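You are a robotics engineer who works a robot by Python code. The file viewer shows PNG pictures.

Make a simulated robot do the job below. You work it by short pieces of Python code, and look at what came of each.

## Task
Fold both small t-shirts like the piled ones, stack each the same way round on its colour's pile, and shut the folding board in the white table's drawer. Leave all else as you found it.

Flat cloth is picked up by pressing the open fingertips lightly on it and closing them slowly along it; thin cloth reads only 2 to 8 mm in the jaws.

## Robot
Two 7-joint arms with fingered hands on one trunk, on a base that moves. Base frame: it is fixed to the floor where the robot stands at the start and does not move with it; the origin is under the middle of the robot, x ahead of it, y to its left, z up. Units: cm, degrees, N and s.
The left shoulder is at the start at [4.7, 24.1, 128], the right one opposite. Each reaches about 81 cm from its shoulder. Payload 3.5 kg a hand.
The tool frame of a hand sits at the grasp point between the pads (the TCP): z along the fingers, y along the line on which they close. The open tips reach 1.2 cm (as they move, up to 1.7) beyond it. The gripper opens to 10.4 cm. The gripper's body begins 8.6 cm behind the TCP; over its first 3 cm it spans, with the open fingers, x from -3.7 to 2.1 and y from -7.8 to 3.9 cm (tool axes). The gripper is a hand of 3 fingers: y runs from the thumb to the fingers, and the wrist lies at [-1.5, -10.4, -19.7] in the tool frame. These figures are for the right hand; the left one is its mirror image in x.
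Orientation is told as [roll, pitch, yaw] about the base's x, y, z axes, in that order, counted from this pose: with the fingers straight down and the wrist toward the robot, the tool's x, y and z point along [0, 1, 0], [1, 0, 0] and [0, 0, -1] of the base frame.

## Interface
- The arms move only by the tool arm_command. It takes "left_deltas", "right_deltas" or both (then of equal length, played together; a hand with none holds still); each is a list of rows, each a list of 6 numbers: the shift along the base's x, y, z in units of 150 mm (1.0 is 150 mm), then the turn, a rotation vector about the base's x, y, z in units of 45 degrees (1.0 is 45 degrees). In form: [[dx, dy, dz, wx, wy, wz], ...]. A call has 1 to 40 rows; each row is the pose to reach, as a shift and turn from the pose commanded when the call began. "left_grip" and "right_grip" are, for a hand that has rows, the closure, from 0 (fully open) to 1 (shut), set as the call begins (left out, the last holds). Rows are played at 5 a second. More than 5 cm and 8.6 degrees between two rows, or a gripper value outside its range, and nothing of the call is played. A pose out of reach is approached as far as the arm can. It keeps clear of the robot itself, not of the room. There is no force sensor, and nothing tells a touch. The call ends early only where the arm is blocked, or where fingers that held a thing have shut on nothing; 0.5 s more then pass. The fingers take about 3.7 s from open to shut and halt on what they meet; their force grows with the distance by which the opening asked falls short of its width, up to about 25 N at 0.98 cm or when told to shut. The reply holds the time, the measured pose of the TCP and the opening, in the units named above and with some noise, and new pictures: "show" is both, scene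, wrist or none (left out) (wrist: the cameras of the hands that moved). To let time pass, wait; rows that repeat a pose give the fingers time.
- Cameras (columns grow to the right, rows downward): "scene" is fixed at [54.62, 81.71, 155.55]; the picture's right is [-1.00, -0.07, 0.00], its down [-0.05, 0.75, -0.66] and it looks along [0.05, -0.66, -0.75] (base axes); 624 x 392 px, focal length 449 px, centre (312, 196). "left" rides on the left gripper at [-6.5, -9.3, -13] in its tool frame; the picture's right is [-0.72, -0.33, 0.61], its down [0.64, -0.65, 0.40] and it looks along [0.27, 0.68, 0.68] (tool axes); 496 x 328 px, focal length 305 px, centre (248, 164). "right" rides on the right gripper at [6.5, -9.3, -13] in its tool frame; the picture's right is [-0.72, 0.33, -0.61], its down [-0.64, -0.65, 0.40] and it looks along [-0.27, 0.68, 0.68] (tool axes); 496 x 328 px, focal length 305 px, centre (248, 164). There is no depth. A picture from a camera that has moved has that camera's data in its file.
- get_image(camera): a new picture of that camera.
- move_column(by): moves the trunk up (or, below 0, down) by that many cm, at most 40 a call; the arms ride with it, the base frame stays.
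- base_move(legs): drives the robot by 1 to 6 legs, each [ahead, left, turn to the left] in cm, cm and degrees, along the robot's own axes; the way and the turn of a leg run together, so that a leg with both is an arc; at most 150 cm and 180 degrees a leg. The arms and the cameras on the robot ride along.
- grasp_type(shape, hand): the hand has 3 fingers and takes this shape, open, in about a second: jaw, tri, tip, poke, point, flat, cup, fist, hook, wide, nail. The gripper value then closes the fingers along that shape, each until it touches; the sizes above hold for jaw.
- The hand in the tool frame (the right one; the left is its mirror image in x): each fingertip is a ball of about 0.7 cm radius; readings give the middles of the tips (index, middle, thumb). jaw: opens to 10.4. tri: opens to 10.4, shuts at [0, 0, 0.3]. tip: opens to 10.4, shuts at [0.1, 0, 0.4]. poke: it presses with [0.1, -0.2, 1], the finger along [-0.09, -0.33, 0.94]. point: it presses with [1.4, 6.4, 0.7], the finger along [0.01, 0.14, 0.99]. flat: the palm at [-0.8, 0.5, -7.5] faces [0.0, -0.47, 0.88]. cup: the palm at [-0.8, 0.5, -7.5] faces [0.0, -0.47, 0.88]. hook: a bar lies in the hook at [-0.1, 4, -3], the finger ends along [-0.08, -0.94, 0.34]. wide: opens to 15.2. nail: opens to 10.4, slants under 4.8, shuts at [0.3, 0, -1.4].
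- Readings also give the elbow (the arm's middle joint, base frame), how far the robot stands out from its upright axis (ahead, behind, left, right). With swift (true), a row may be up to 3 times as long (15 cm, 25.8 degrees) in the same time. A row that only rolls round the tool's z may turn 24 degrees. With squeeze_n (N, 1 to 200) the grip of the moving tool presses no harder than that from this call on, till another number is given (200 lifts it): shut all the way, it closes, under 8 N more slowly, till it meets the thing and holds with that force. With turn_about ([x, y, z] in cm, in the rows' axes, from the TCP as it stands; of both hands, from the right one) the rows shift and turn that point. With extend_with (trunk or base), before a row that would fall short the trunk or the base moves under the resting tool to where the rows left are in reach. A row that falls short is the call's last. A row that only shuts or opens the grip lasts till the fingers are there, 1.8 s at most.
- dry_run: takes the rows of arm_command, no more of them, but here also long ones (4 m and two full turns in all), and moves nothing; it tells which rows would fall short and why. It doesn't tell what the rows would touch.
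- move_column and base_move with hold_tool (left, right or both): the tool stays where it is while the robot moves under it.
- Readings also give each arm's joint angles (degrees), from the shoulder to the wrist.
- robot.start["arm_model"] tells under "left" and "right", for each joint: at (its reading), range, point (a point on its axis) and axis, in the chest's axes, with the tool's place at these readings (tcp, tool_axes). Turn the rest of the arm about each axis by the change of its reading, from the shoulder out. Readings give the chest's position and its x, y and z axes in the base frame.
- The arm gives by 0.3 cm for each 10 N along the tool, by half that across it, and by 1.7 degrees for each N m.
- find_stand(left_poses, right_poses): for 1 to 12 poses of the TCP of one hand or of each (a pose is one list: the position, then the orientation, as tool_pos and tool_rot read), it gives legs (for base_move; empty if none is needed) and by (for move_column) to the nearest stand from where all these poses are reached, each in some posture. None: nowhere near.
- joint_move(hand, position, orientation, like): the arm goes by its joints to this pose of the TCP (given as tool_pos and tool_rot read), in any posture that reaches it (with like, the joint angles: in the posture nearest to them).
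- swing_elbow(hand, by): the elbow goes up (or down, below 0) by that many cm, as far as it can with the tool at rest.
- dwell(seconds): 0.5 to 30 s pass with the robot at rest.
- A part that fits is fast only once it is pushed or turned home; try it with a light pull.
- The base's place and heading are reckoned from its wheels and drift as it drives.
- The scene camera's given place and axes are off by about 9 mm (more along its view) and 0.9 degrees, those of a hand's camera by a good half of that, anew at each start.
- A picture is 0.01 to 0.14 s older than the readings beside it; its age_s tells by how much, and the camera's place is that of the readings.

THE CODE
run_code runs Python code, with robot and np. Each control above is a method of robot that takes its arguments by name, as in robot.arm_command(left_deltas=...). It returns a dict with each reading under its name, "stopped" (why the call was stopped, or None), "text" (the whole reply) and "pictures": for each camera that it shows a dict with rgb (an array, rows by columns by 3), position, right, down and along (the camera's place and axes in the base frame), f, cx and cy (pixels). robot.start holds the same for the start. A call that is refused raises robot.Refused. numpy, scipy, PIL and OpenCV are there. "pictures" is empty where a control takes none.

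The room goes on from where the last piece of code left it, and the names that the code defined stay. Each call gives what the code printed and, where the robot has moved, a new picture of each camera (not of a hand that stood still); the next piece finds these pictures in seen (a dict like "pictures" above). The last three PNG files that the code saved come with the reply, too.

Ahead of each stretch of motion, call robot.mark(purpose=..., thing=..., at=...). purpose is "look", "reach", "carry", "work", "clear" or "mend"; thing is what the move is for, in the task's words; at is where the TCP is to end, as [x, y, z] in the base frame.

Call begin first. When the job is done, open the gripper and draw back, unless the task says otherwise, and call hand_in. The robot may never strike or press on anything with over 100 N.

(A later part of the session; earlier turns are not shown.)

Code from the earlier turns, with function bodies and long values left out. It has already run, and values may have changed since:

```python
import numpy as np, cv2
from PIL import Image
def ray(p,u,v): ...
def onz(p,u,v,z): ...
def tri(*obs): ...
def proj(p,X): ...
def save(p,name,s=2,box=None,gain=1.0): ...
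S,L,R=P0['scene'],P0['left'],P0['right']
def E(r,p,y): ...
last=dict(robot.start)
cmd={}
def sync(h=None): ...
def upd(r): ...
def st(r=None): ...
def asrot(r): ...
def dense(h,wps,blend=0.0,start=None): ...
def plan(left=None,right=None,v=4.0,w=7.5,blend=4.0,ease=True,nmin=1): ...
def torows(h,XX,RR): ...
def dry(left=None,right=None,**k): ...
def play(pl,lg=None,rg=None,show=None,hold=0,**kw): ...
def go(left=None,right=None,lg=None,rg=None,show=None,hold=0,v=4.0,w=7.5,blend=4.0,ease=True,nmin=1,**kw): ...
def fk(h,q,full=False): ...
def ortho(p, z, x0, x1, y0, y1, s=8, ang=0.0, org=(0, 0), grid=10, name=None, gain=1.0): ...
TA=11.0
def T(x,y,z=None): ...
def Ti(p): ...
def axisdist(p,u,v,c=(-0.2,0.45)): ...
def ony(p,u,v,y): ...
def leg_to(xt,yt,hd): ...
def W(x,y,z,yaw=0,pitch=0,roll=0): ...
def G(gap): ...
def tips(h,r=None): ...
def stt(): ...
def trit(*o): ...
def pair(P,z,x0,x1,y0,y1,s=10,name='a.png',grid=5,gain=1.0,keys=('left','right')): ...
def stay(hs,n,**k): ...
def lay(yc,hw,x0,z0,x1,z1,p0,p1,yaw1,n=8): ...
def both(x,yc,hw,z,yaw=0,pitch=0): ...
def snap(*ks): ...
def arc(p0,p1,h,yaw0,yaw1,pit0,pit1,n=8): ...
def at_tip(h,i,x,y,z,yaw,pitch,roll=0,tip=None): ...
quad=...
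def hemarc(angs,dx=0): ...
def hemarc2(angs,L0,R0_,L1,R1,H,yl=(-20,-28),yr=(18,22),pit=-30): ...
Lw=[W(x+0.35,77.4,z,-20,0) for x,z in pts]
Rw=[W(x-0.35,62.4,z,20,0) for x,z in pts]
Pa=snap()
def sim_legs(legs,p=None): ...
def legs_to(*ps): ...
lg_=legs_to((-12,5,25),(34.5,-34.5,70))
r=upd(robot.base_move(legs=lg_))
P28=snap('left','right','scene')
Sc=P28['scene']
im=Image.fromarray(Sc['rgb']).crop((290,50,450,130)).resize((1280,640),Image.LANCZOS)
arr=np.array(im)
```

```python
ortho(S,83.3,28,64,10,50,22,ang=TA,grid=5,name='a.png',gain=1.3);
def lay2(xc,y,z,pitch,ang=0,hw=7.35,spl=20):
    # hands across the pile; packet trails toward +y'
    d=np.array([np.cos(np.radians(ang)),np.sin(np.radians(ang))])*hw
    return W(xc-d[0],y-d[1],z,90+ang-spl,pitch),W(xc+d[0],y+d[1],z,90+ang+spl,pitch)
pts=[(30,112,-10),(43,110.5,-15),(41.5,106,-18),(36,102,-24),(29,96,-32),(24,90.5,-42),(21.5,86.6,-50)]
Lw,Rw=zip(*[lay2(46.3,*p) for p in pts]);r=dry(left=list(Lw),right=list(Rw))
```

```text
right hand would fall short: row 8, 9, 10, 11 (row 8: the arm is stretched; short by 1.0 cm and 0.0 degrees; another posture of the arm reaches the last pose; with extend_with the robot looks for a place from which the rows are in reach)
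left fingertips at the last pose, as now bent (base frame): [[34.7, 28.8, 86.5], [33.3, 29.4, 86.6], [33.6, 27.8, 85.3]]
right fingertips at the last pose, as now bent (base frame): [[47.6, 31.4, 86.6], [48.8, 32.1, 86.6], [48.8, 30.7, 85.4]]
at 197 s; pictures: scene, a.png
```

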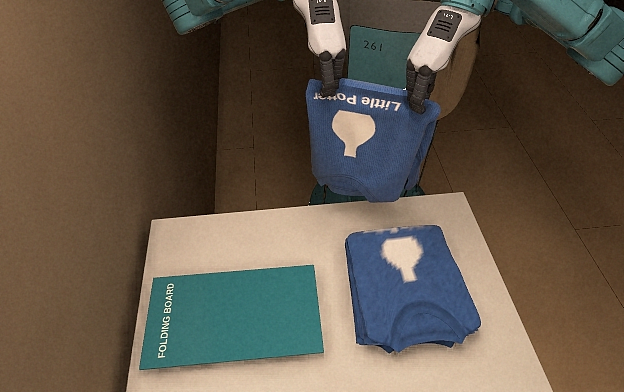

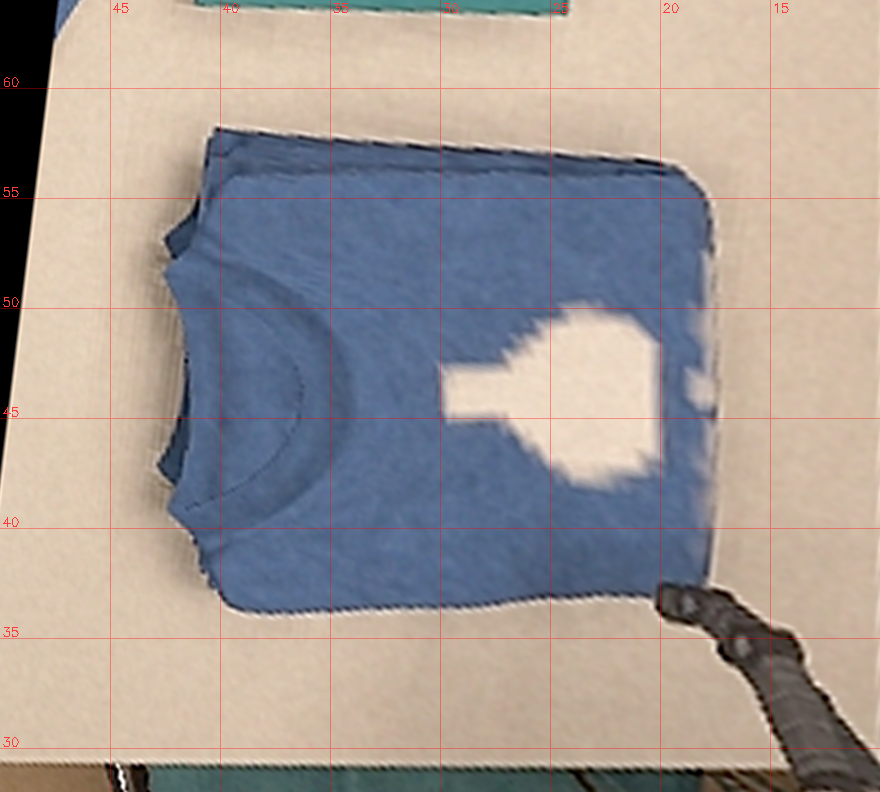

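```python
pts=[(30,112,-18),(42.5,109.5,-36),(41,105.5,-36),(36,101,-36),(29,95,-38),(23.5,90,-44),(20.8,86.6,-50)]
Lw,Rw=zip(*[lay2(46.7,*p,spl=18) for p in pts]);r=dry(left=list(Lw),right=list(Rw))
if 'short' not in r['text']:
    robot.mark(purpose='carry',thing='blue t-shirt',at=list(Lw[-1][0]))
    go(left=list(Lw[:2]),right=list(Rw[:2]),v=2.6,blend=5);stt()
    P29=snap('left','right','scene');save(P29['scene'],'a.png',4,(290,130,540,392),gain=1.4)
```

```text
every row is in reach
left fingertips at the last pose, as now bent (base frame): [[35.3, 28.2, 86.5], [33.8, 28.7, 86.6], [34.1, 27.2, 85.3]]
right fingertips at the last pose, as now bent (base frame): [[48.2, 30.8, 86.6], [49.4, 31.5, 86.6], [49.3, 30.1, 85.4]]
t 200.2 stopped: None base [ 35.3 -34.4] 71.0 chest [ 37.8 -28.  113. ]
  left [ 39.34  42.43 109.43] [0.0, -35.8, 72.1] gap 0.0 q [92.8, 37.1, -64.0, 88.3, 26.4, -61.3, 54.1] el [  9.  11. 110.] 
     tips [[39.99, 42.57, 109.18], [38.44, 43.5, 109.12], [38.59, 41.6, 108.3]]
  right [ 53.88  42.49 109.45] [-0.1, -35.9, 107.9] gap 0.0 q [104.5, -13.6, -54.1, 13.0, 80.3, -30.2, -25.1] el [ 62.  -4. 116.] 
     tips [[53.03, 42.79, 109.3], [54.42, 43.02, 109.24], [54.02, 41.55, 108.43]]
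at 200 s; pictures: scene, right, left, a.png
```

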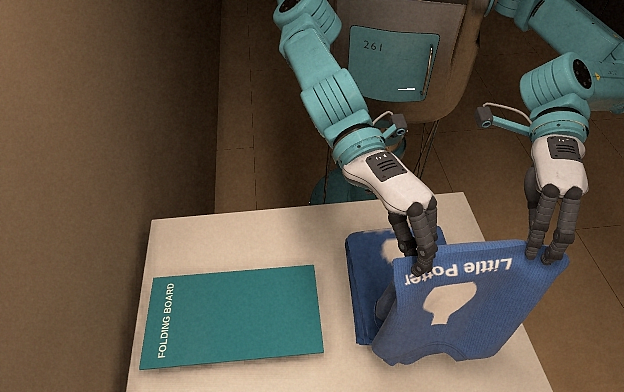

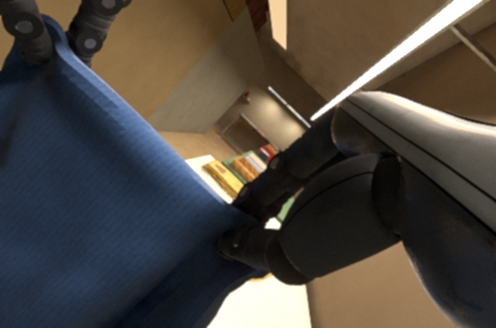

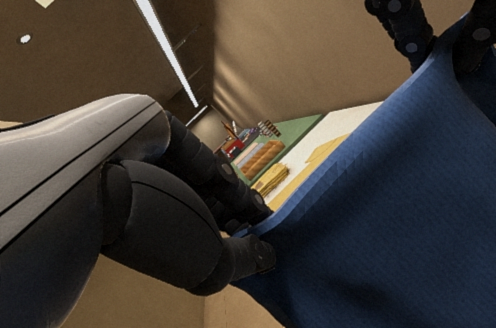

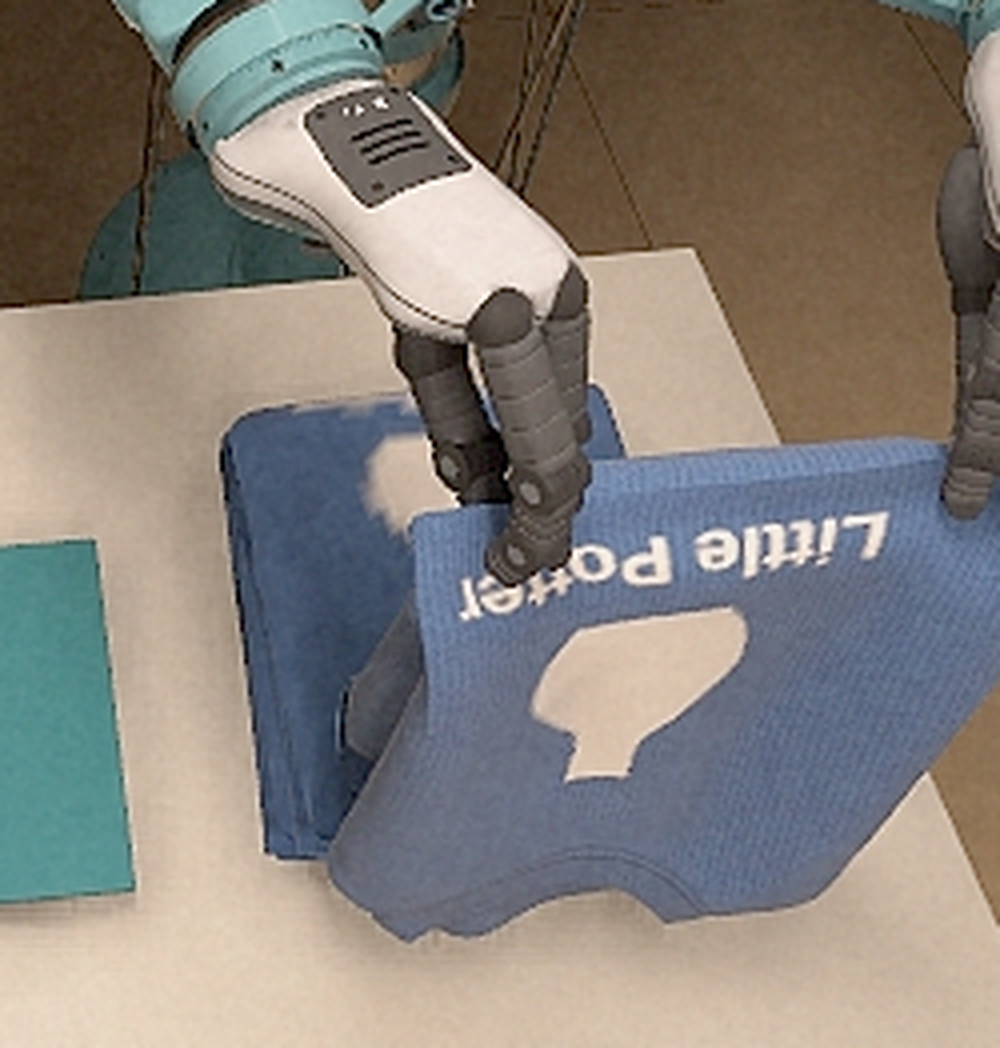

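```python
print({h:Ti(cmd[h][0]).round(2) for h in cmd})
pts=[(42,104.2,-36),(35,102.6,-36),(28.5,99.5,-36),(24,95,-40),(21.6,90.5,-45)]
Lw,Rw=zip(*[lay2(46.7,*p,spl=18) for p in pts]);r=dry(left=list(Lw),right=list(Rw))
if 'short' not in r['text']:
    robot.mark(purpose='carry',thing='blue t-shirt',at=list(lay2(46.7,20.8,86.6,-50)[0][0]))
    go(left=list(Lw),right=list(Rw),v=2.0,blend=3);stt()
    P30=snap('left','right','scene');save(P30['scene'],'a.png',4,(290,130,540,392),gain=1.4)
```

```text
{'left': array([ 39.35,  42.5 , 109.5 ]), 'right': array([ 54.05,  42.5 , 109.5 ])}
every row is in reach
left fingertips at the last pose, as now bent (base frame): [[35.1, 28.9, 90.3], [33.4, 29.6, 90.3], [33.9, 27.9, 89.3]]
right fingertips at the last pose, as now bent (base frame): [[48.0, 31.6, 90.5], [49.3, 32.3, 90.5], [49.2, 30.8, 89.3]]
t 205.5 stopped: None base [ 35.3 -34.4] 71.0 chest [ 37.8 -28.  113. ]
  left [39.4  21.51 90.49] [-0.1, -45.1, 72.3] gap 0.0 q [60.0, 44.1, -80.8, 129.9, -27.1, -84.1, 86.5] el [ 4.  5. 97.] 
     tips [[40.13, 21.72, 90.35], [38.51, 22.61, 90.31], [38.71, 20.86, 89.21]]
  right [54.02 21.6  90.48] [-0.3, -45.1, 108.3] gap 0.0 q [55.3, 30.5, -63.0, 107.3, -4.3, -32.2, 56.3] el [ 80. -20.  94.] 
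     tips [[53.17, 21.91, 90.41], [54.56, 22.16, 90.33], [54.12, 20.83, 89.32]]
at 206 s; pictures: scene, right, left, a.png
```

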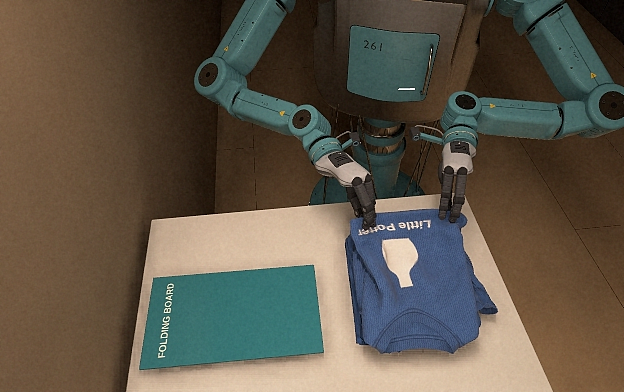

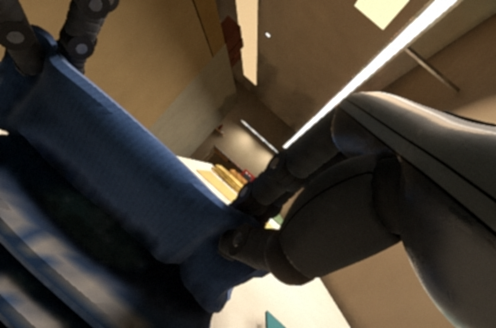

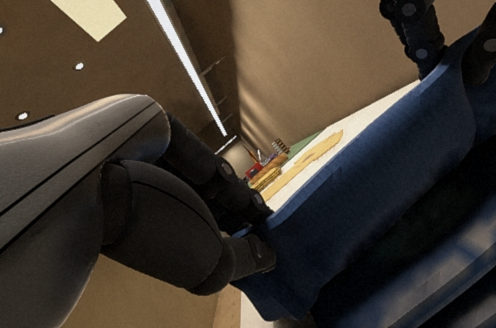

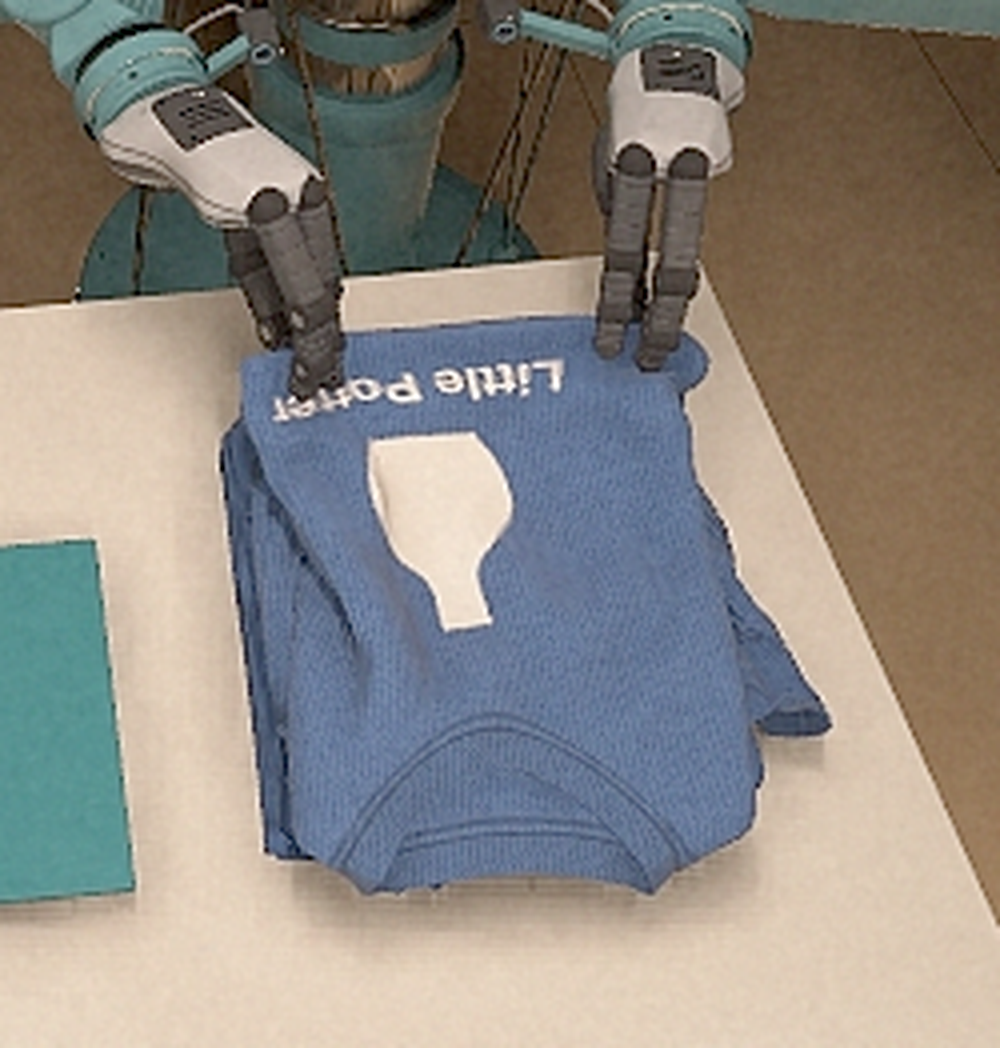

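```python
im=np.hstack([ortho(S,83.3,26,64,10,50,18,ang=TA,grid=5,gain=1.3),ortho(P30['scene'],85.3,26,64,10,50,18,ang=TA,grid=5,gain=1.3)]);Image.fromarray(im).save('a.png')
quad(P30,g=2.2,name='b.png')
```

```text
at 206 s; pictures: a.png, b.png
```

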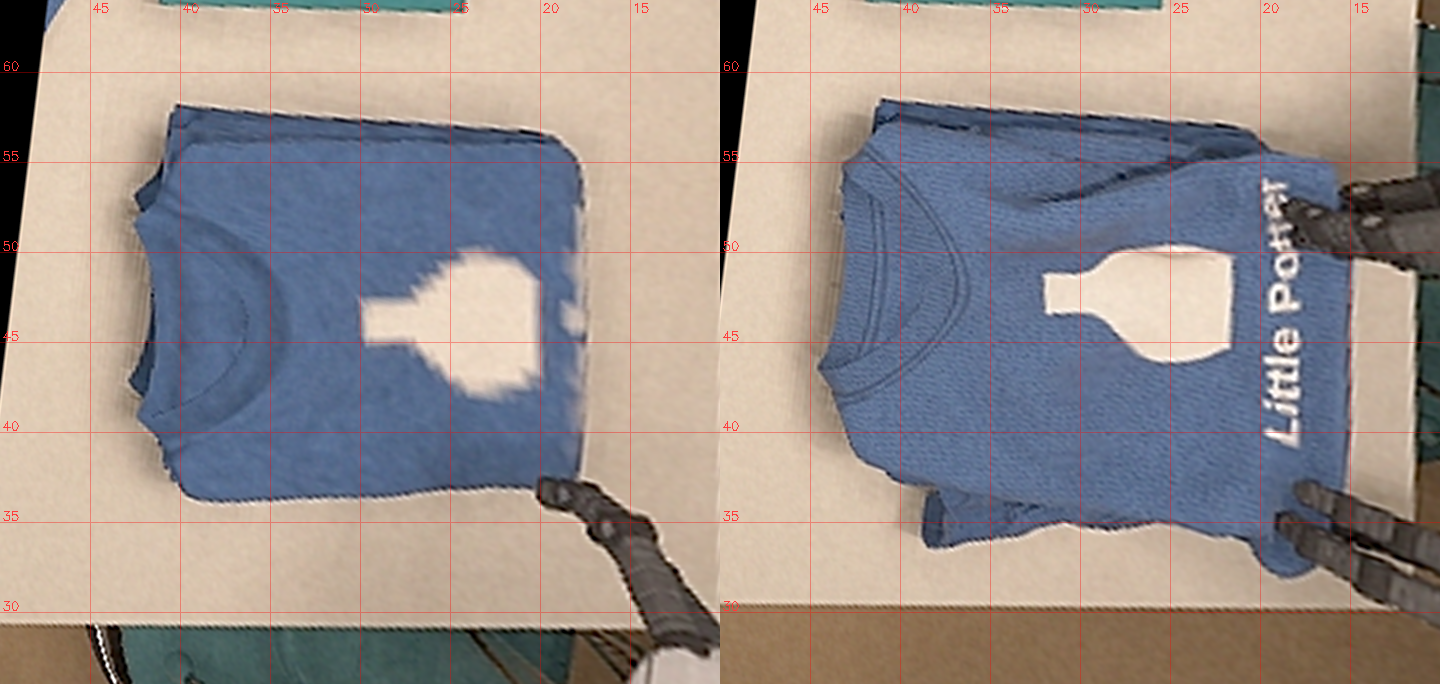

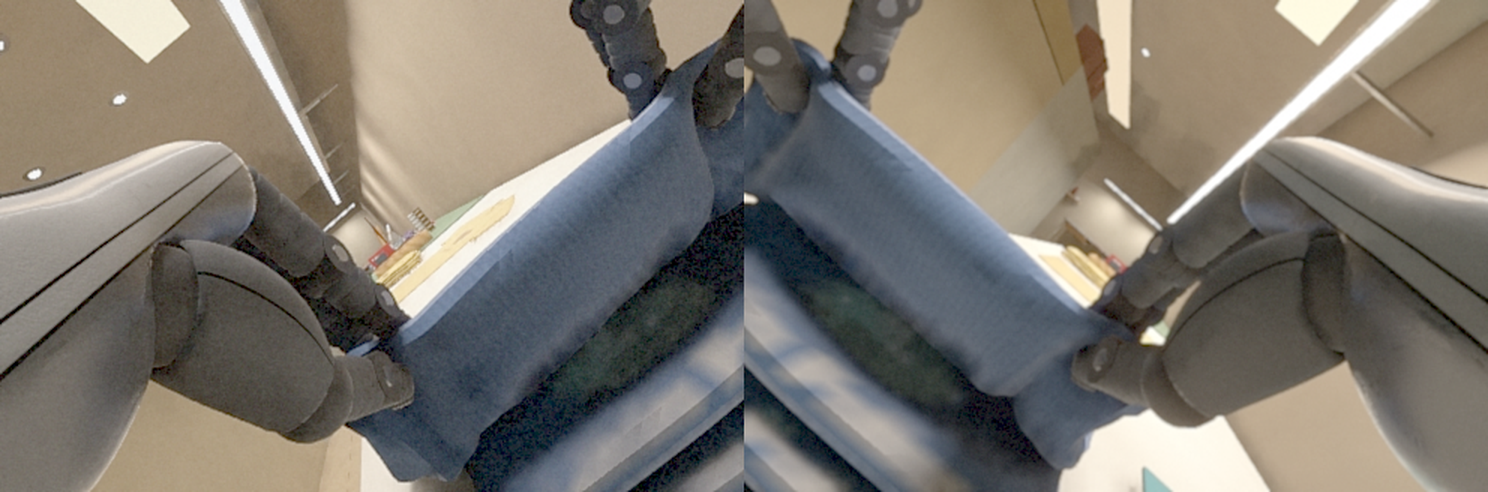

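```python
a=lay2(46.9,20.2,88.2,-48,spl=18);b=lay2(46.9,19.8,86.7,-50,spl=18)
c=lay2(46.9,15.2,87.0,-50,spl=18,hw=8);d=lay2(46.9,15.5,92,-32,spl=18,hw=9);e=lay2(46.0,22,102,5,spl=20,hw=13)
r=dry(left=[a[0],b[0],c[0],d[0],e[0]],right=[a[1],b[1],c[1],d[1],e[1]])
if 'short' not in r['text']:
    go(left=[a[0],b[0]],right=[a[1],b[1]],v=1.5,blend=1)
    robot.mark(purpose='clear',thing='blue t-shirt',at=list(e[0][0]))
    stay(['left','right'],1,lg=G(2.4),rg=G(2.4))
    go(left=[c[0],d[0],e[0]],right=[c[1],d[1],e[1]],v=[1.5,3,4,4],w=8,blend=2);stt()
    P31=snap('left','right','scene');save(P31['scene'],'a.png',4,(290,130,540,392),gain=1.4)
    pair(P31,85.3,26,64,8,50,17,'b.png',gain=1.4)
```

```text
every row is in reach
left fingertips at the last pose, as now bent (base frame): [[28.8, 27.9, 101.6], [27.0, 28.4, 101.2], [27.4, 26.5, 101.8]]
right fingertips at the last pose, as now bent (base frame): [[52.9, 32.7, 101.6], [54.1, 33.4, 101.6], [54.3, 31.6, 101.9]]
t 215.4 stopped: None base [ 35.3 -34.4] 71.0 chest [ 37.8 -28.  112.9]
  left [ 33.    21.92 102.01] [0.0, 5.0, 70.0] gap 2.6 q [86.4, 43.7, -50.4, 114.0, 61.6, -104.4, 54.1] el [  5.  10. 108.] 
     tips [[34.22, 23.38, 101.48], [32.63, 24.0, 101.6], [32.35, 20.09, 101.89]]
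  right [ 58.94  21.97 101.99] [0.0, 4.8, 110.1] gap 2.4 q [101.7, 18.2, -70.4, 75.7, 75.8, -78.3, 17.1] el [ 77.  -8. 114.] 
     tips [[57.76, 23.53, 101.48], [59.29, 24.21, 101.42], [59.65, 20.05, 101.84]]
at 215 s; pictures: scene, right, left, a.png, b.png
```

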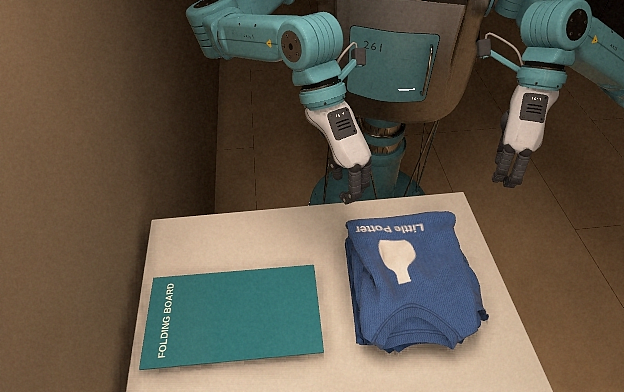

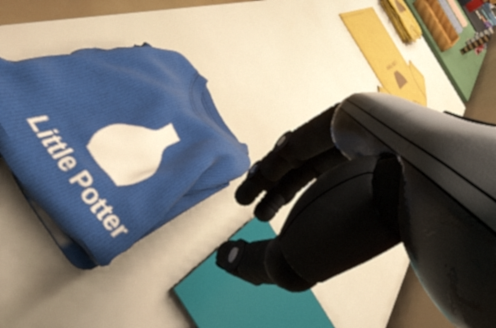

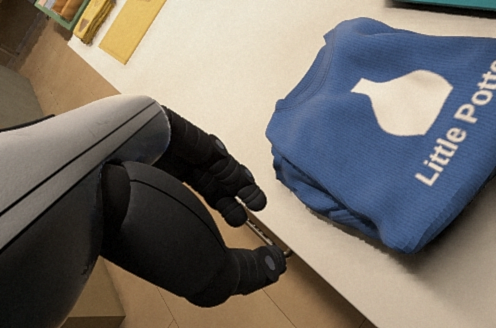

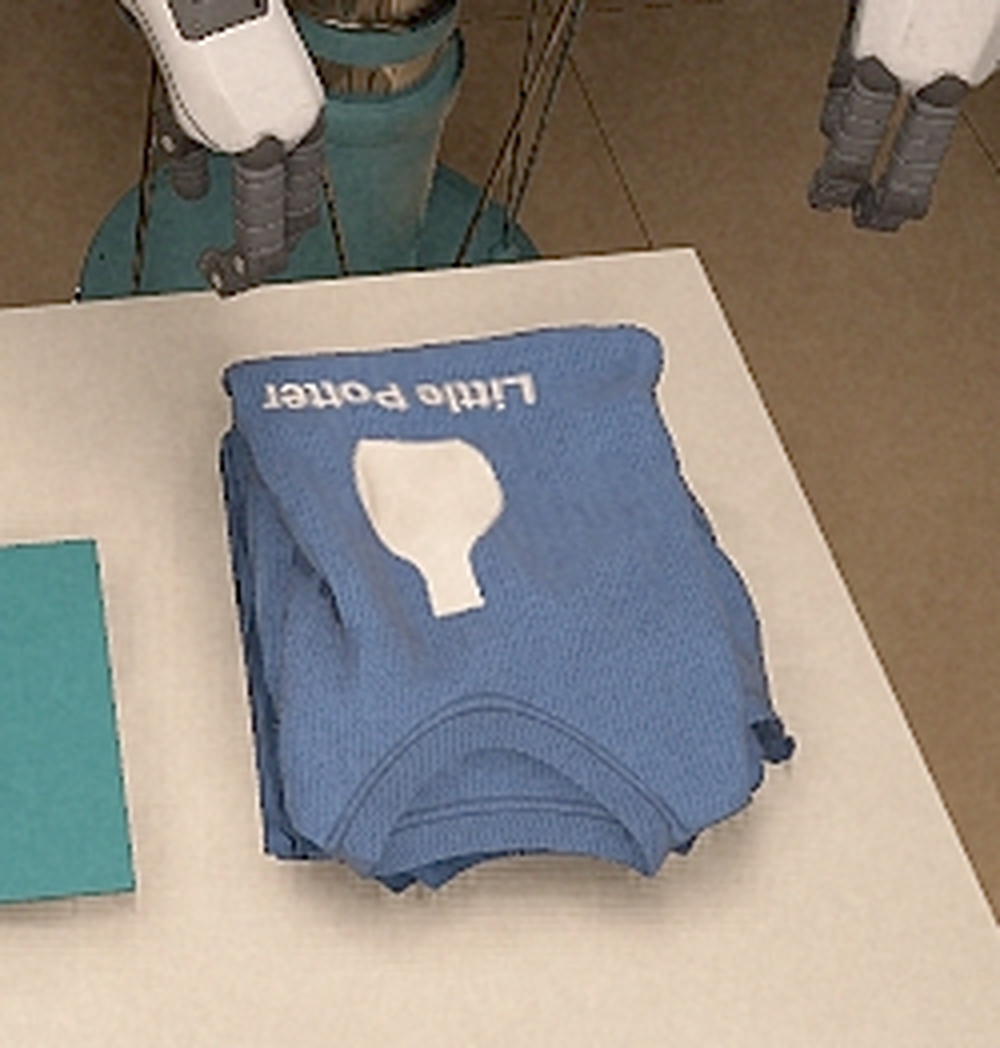

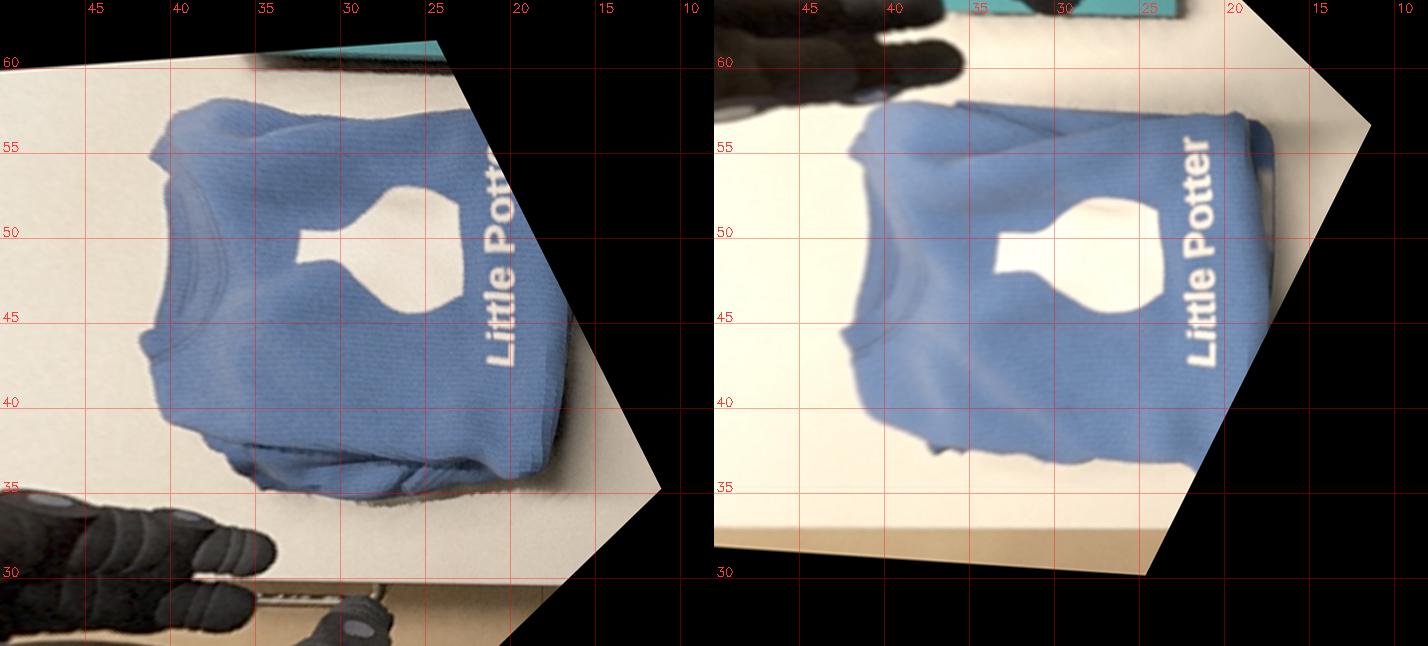

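```python
save(P31['left'],'a.png',6,(250,90,470,270),gain=1.8)
save(P31['scene'],'b.png',10,(440,230,510,360),gain=1.6)
a,b,c=P31['left'],P31['right'],P31['scene']
print('logo',trit((a,350.5,91),(b,179,140),(c,411,281)),trit((a,362,78.5),(b,171,123),(c,398.5,284)))
print('logo2',trit((a,350.5,91),(b,171,123),(c,411,281)),trit((a,362,78.5),(b,179,140),(c,398.5,284)))
print('L',trit((a,431,185),(b,29,119),(c,424,224)))
print('hem corner',trit((a,277,178),(c,488,316)),trit((a,272,152),(c,488,316)))
```

```text
logo (array([48.61, 32.01, 86.7 ]), [0.58, 1.83, 1.41]) (array([49.21, 31.74, 87.  ]), [0.74, 0.86, 0.45])
logo2 (array([47.89, 31.9 , 87.07]), [0.4, 0.6, 0.61]) (array([49.93, 31.9 , 86.51]), [0.38, 0.57, 0.52])
L (array([42.24, 19.94, 86.7 ]), [0.46, 0.9, 0.87])
hem corner (array([34.6 , 37.43, 81.94]), [0.61, 0.61]) (array([36.63, 38.58, 84.95]), [1.21, 1.21])
at 215 s; pictures: a.png, b.png
```

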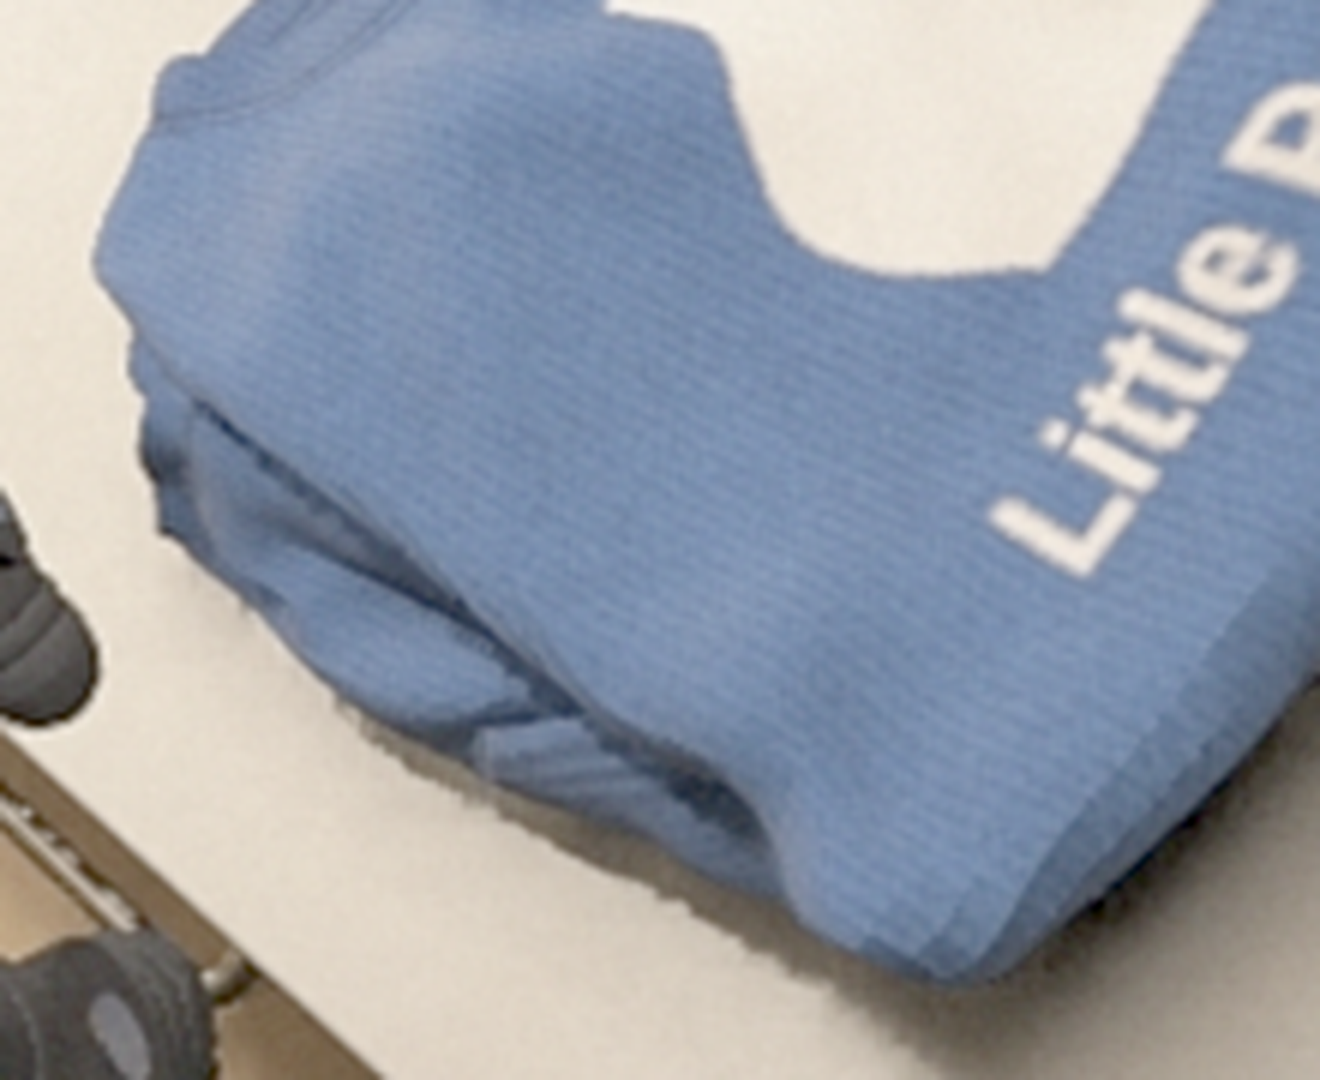

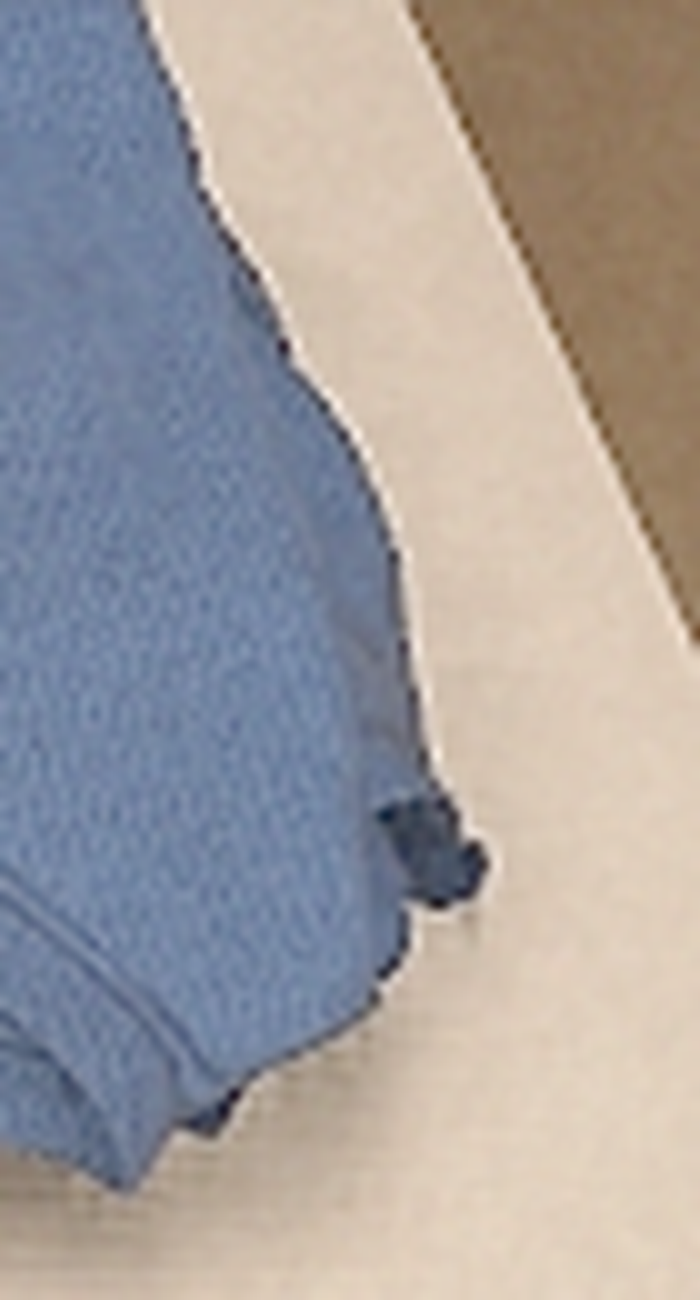

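```python
tp=[0,-3.3,0.3]
def th(x,y,z,yaw=25,pit=-55): return at_tip('left',2,x,y,z,yaw,pit,0,tp)
Lw=[W(28,28,94,45,-30),th(31,34.5,85.5),th(32.6,35.2,83.1)]
Lp=[th(34.3,35.2,83.6),th(35.4,35.2,84.7),th(39.3,35.2,84.9)]
r=dry(left=Lw+Lp)
if 'short' not in r['text']:
    robot.mark(purpose='mend',thing='blue t-shirt',at=list(Lp[-1][0]))
    go(left=Lw,lg=G(5),v=[4,4,3,1.5],w=8,blend=3);stt()
    Pa=snap('left','scene');save(Pa['left'],'a.png',2.5,gain=1.8);save(Pa['scene'],'b.png',4,(400,220,600,380),gain=1.5)
```

```text
every row is in reach
left fingertips at the last pose, as now bent (base frame): [[34.7, 43.3, 89.1], [33.6, 44.6, 89.1], [32.4, 42.3, 86.0]]
t 219.3 stopped: None base [ 35.3 -34.4] 71.0 chest [ 37.8 -28.1 113.1]
  left [34.09 35.81 86.02] [-0.3, -55.1, 25.3] gap 5.04 q [67.3, 50.1, -81.1, 64.7, 25.5, 39.8, 45.8] el [  1.   6. 101.] 
     tips [[36.25, 36.12, 88.46], [35.7, 37.83, 88.51], [32.48, 35.05, 83.15]]
  right [ 58.96  22.   102.01] [0.0, 4.8, 110.1] gap 2.4 q [101.5, 18.2, -70.5, 75.6, 75.7, -78.1, 16.9] el [ 77.  -8. 114.] 
     tips [[57.77, 23.56, 101.5], [59.31, 24.25, 101.44], [59.67, 20.09, 101.86]]
at 219 s; pictures: scene, left, a.png, b.png
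```

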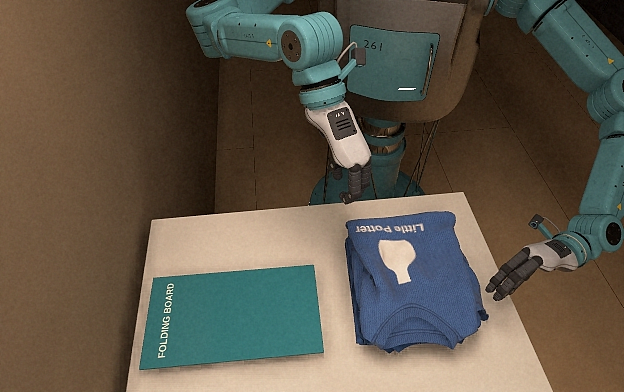

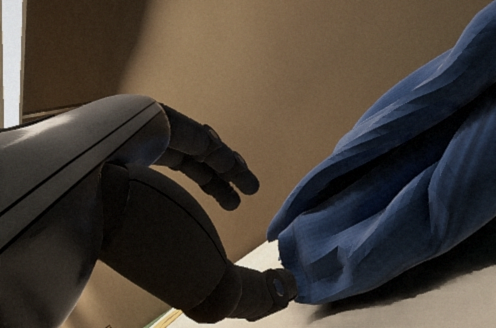

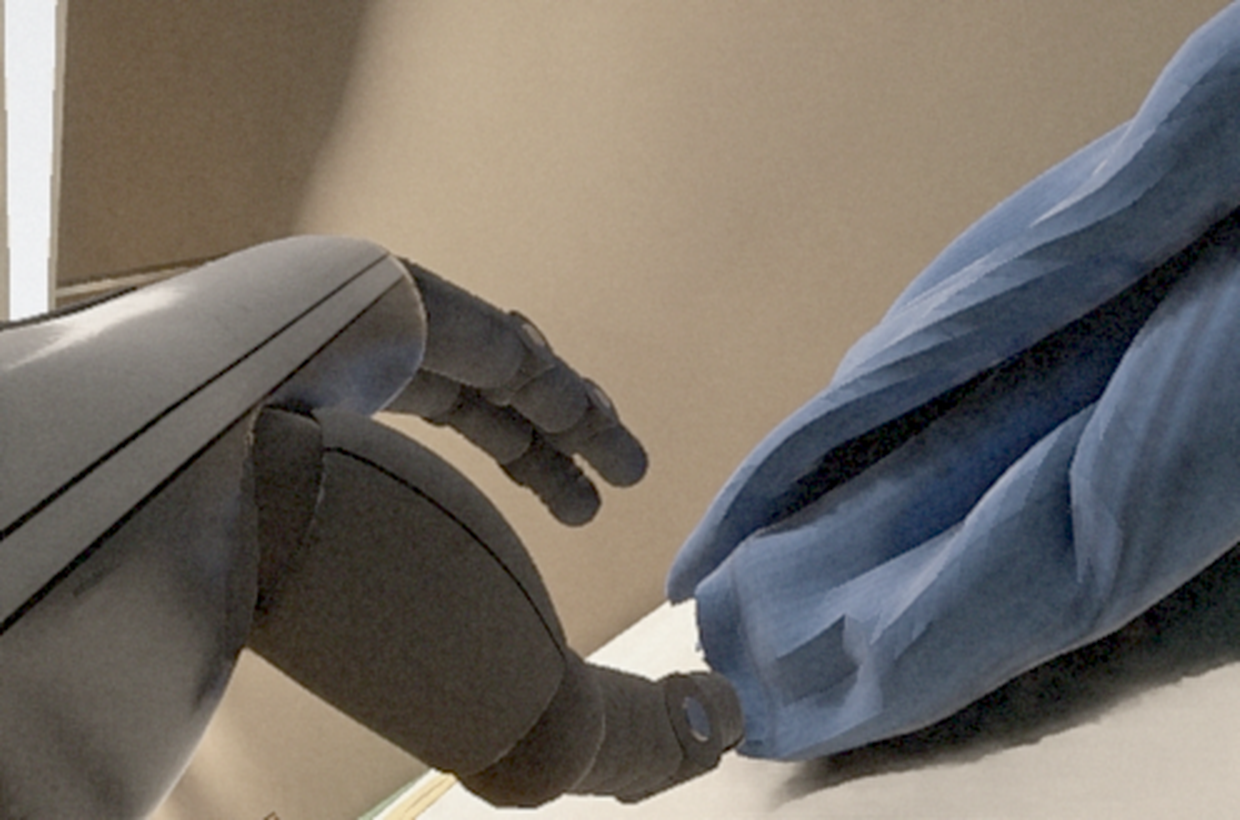

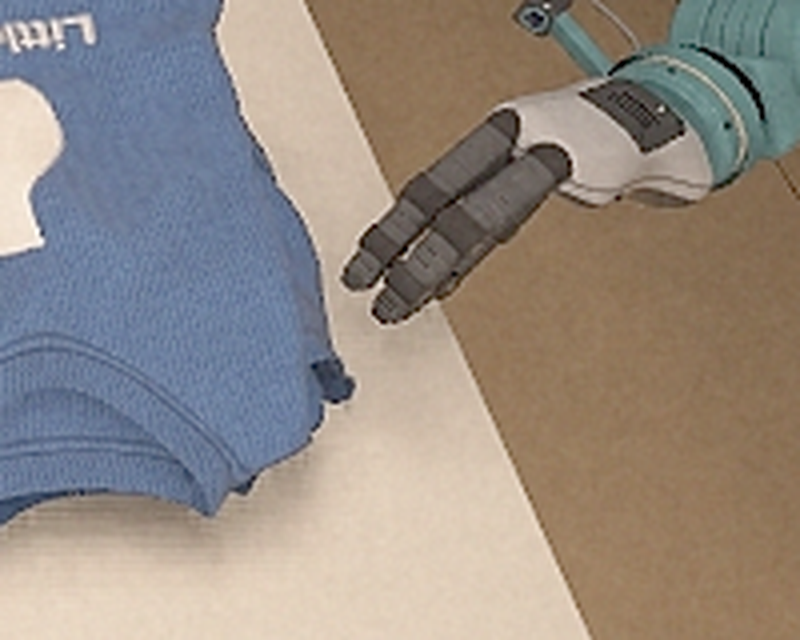

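```python
Lp=[th(34.0,34.2,82.8),th(35.3,34.0,84.6),th(40.3,34.0,84.85)]
go(left=Lp,v=1.0,blend=0.7);stt()
Pa=snap('left','scene')
go(left=[th(36,33.5,85.2),th(31.5,32,85.6)],v=1.6,blend=1);stt()
Pb=snap('left','scene','right')
save(np.hstack([Pa['left']['rgb'],Pb['left']['rgb']]),'a.png',1.5,gain=1.8);save(np.hstack([Pa['scene']['rgb'][200:370,330:530],Pb['scene']['rgb'][200:370,330:530]]),'b.png',3.7,gain=1.5)
```

```text
t 221.9 stopped: None base [ 35.3 -34.4] 71.0 chest [ 37.8 -28.1 113.1]
  left [41.75 34.63 87.76] [-0.2, -54.9, 25.2] gap 5.08 q [67.5, 44.6, -77.3, 71.5, 26.8, 27.2, 41.5] el [  4.   7. 100.] 
     tips [[43.93, 34.93, 90.19], [43.37, 36.65, 90.24], [40.26, 33.95, 84.9]]
  right [ 58.96  21.99 102.01] [0.0, 4.8, 110.1] gap 2.4 q [101.5, 18.2, -70.5, 75.6, 75.7, -78.1, 16.9] el [ 77.  -8. 114.] 
     tips [[57.77, 23.55, 101.5], [59.31, 24.24, 101.44], [59.67, 20.08, 101.86]]
t 223.9 stopped: None base [ 35.3 -34.4] 71.0 chest [ 37.8 -28.1 113.1]
  left [32.92 32.59 88.55] [-0.3, -55.0, 25.4] gap 5.08 q [64.0, 58.8, -76.6, 80.1, 26.7, 33.2, 43.4] el [ -3.   3. 102.] 
     tips [[35.09, 32.89, 90.98], [34.53, 34.61, 91.04], [31.43, 31.9, 85.68]]
  right [ 58.96  21.98 102.02] [0.1, 4.7, 110.1] gap 2.4 q [101.5, 18.2, -70.5, 75.6, 75.7, -78.1, 16.9] el [ 77.  -8. 114.] 
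     tips [[57.77, 23.55, 101.52], [59.31, 24.23, 101.45], [59.67, 20.07, 101.87]]
at 224 s; pictures: scene, left, a.png, b.png
```

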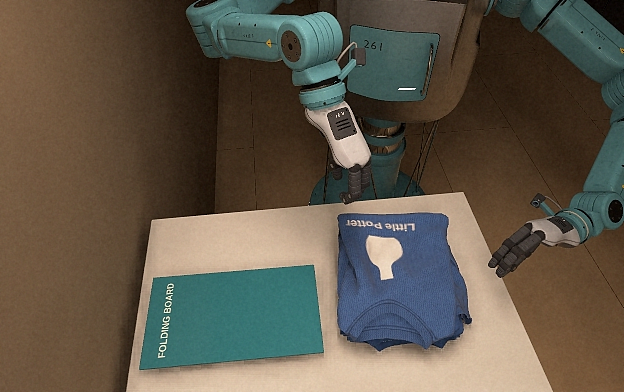

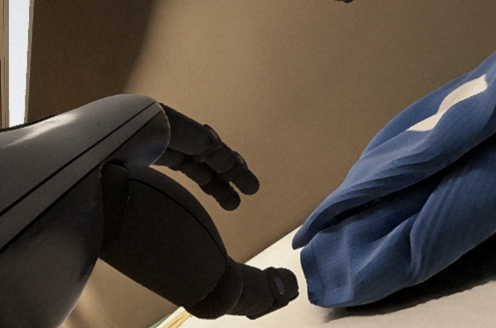

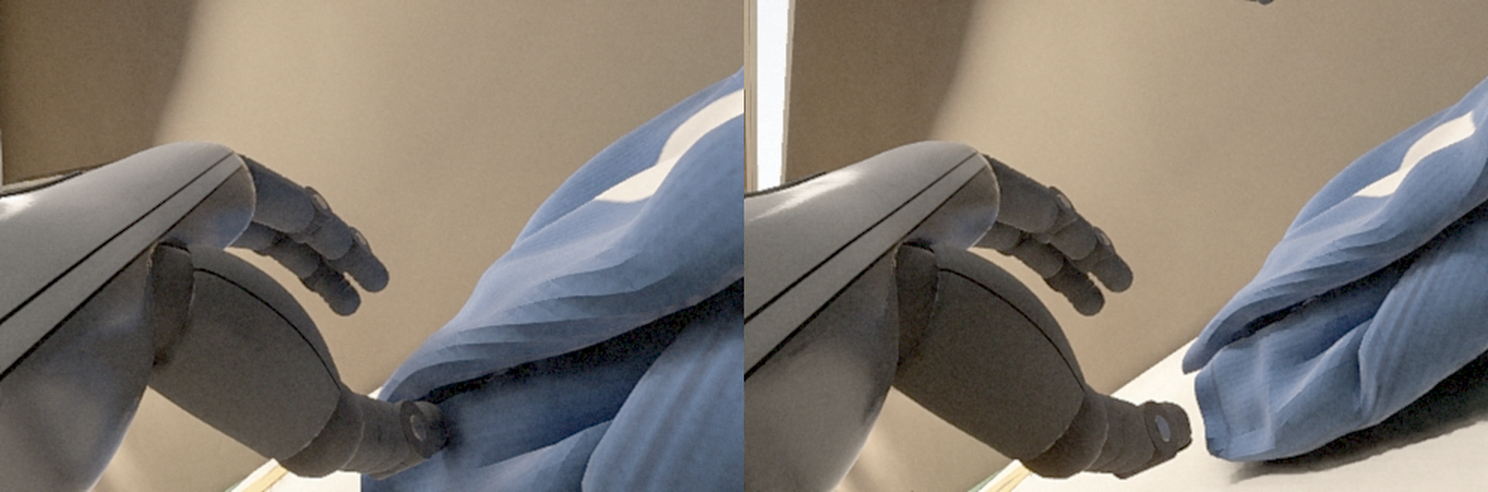

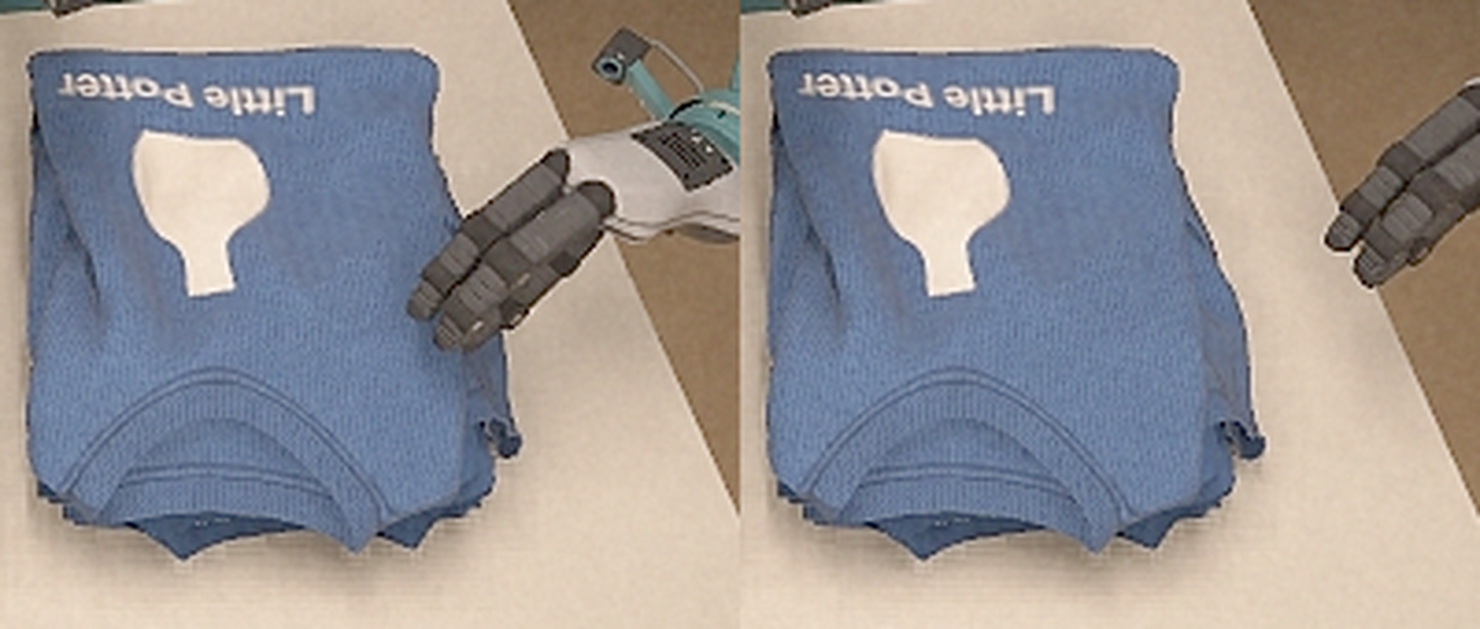

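```python
im=np.hstack([ortho(p,83.0,28,66,10,50,18,ang=TA,grid=5,gain=1.4) for p in (S,Pb['scene'])]);Image.fromarray(im).save('a.png')
save(Pb['right'],'b.png',4,(0,20,300,328),gain=1.6)
save(Pb['left'],'c.png',4,(240,30,496,328),gain=2)
```

```text
at 224 s; pictures: a.png, b.png, c.png
```

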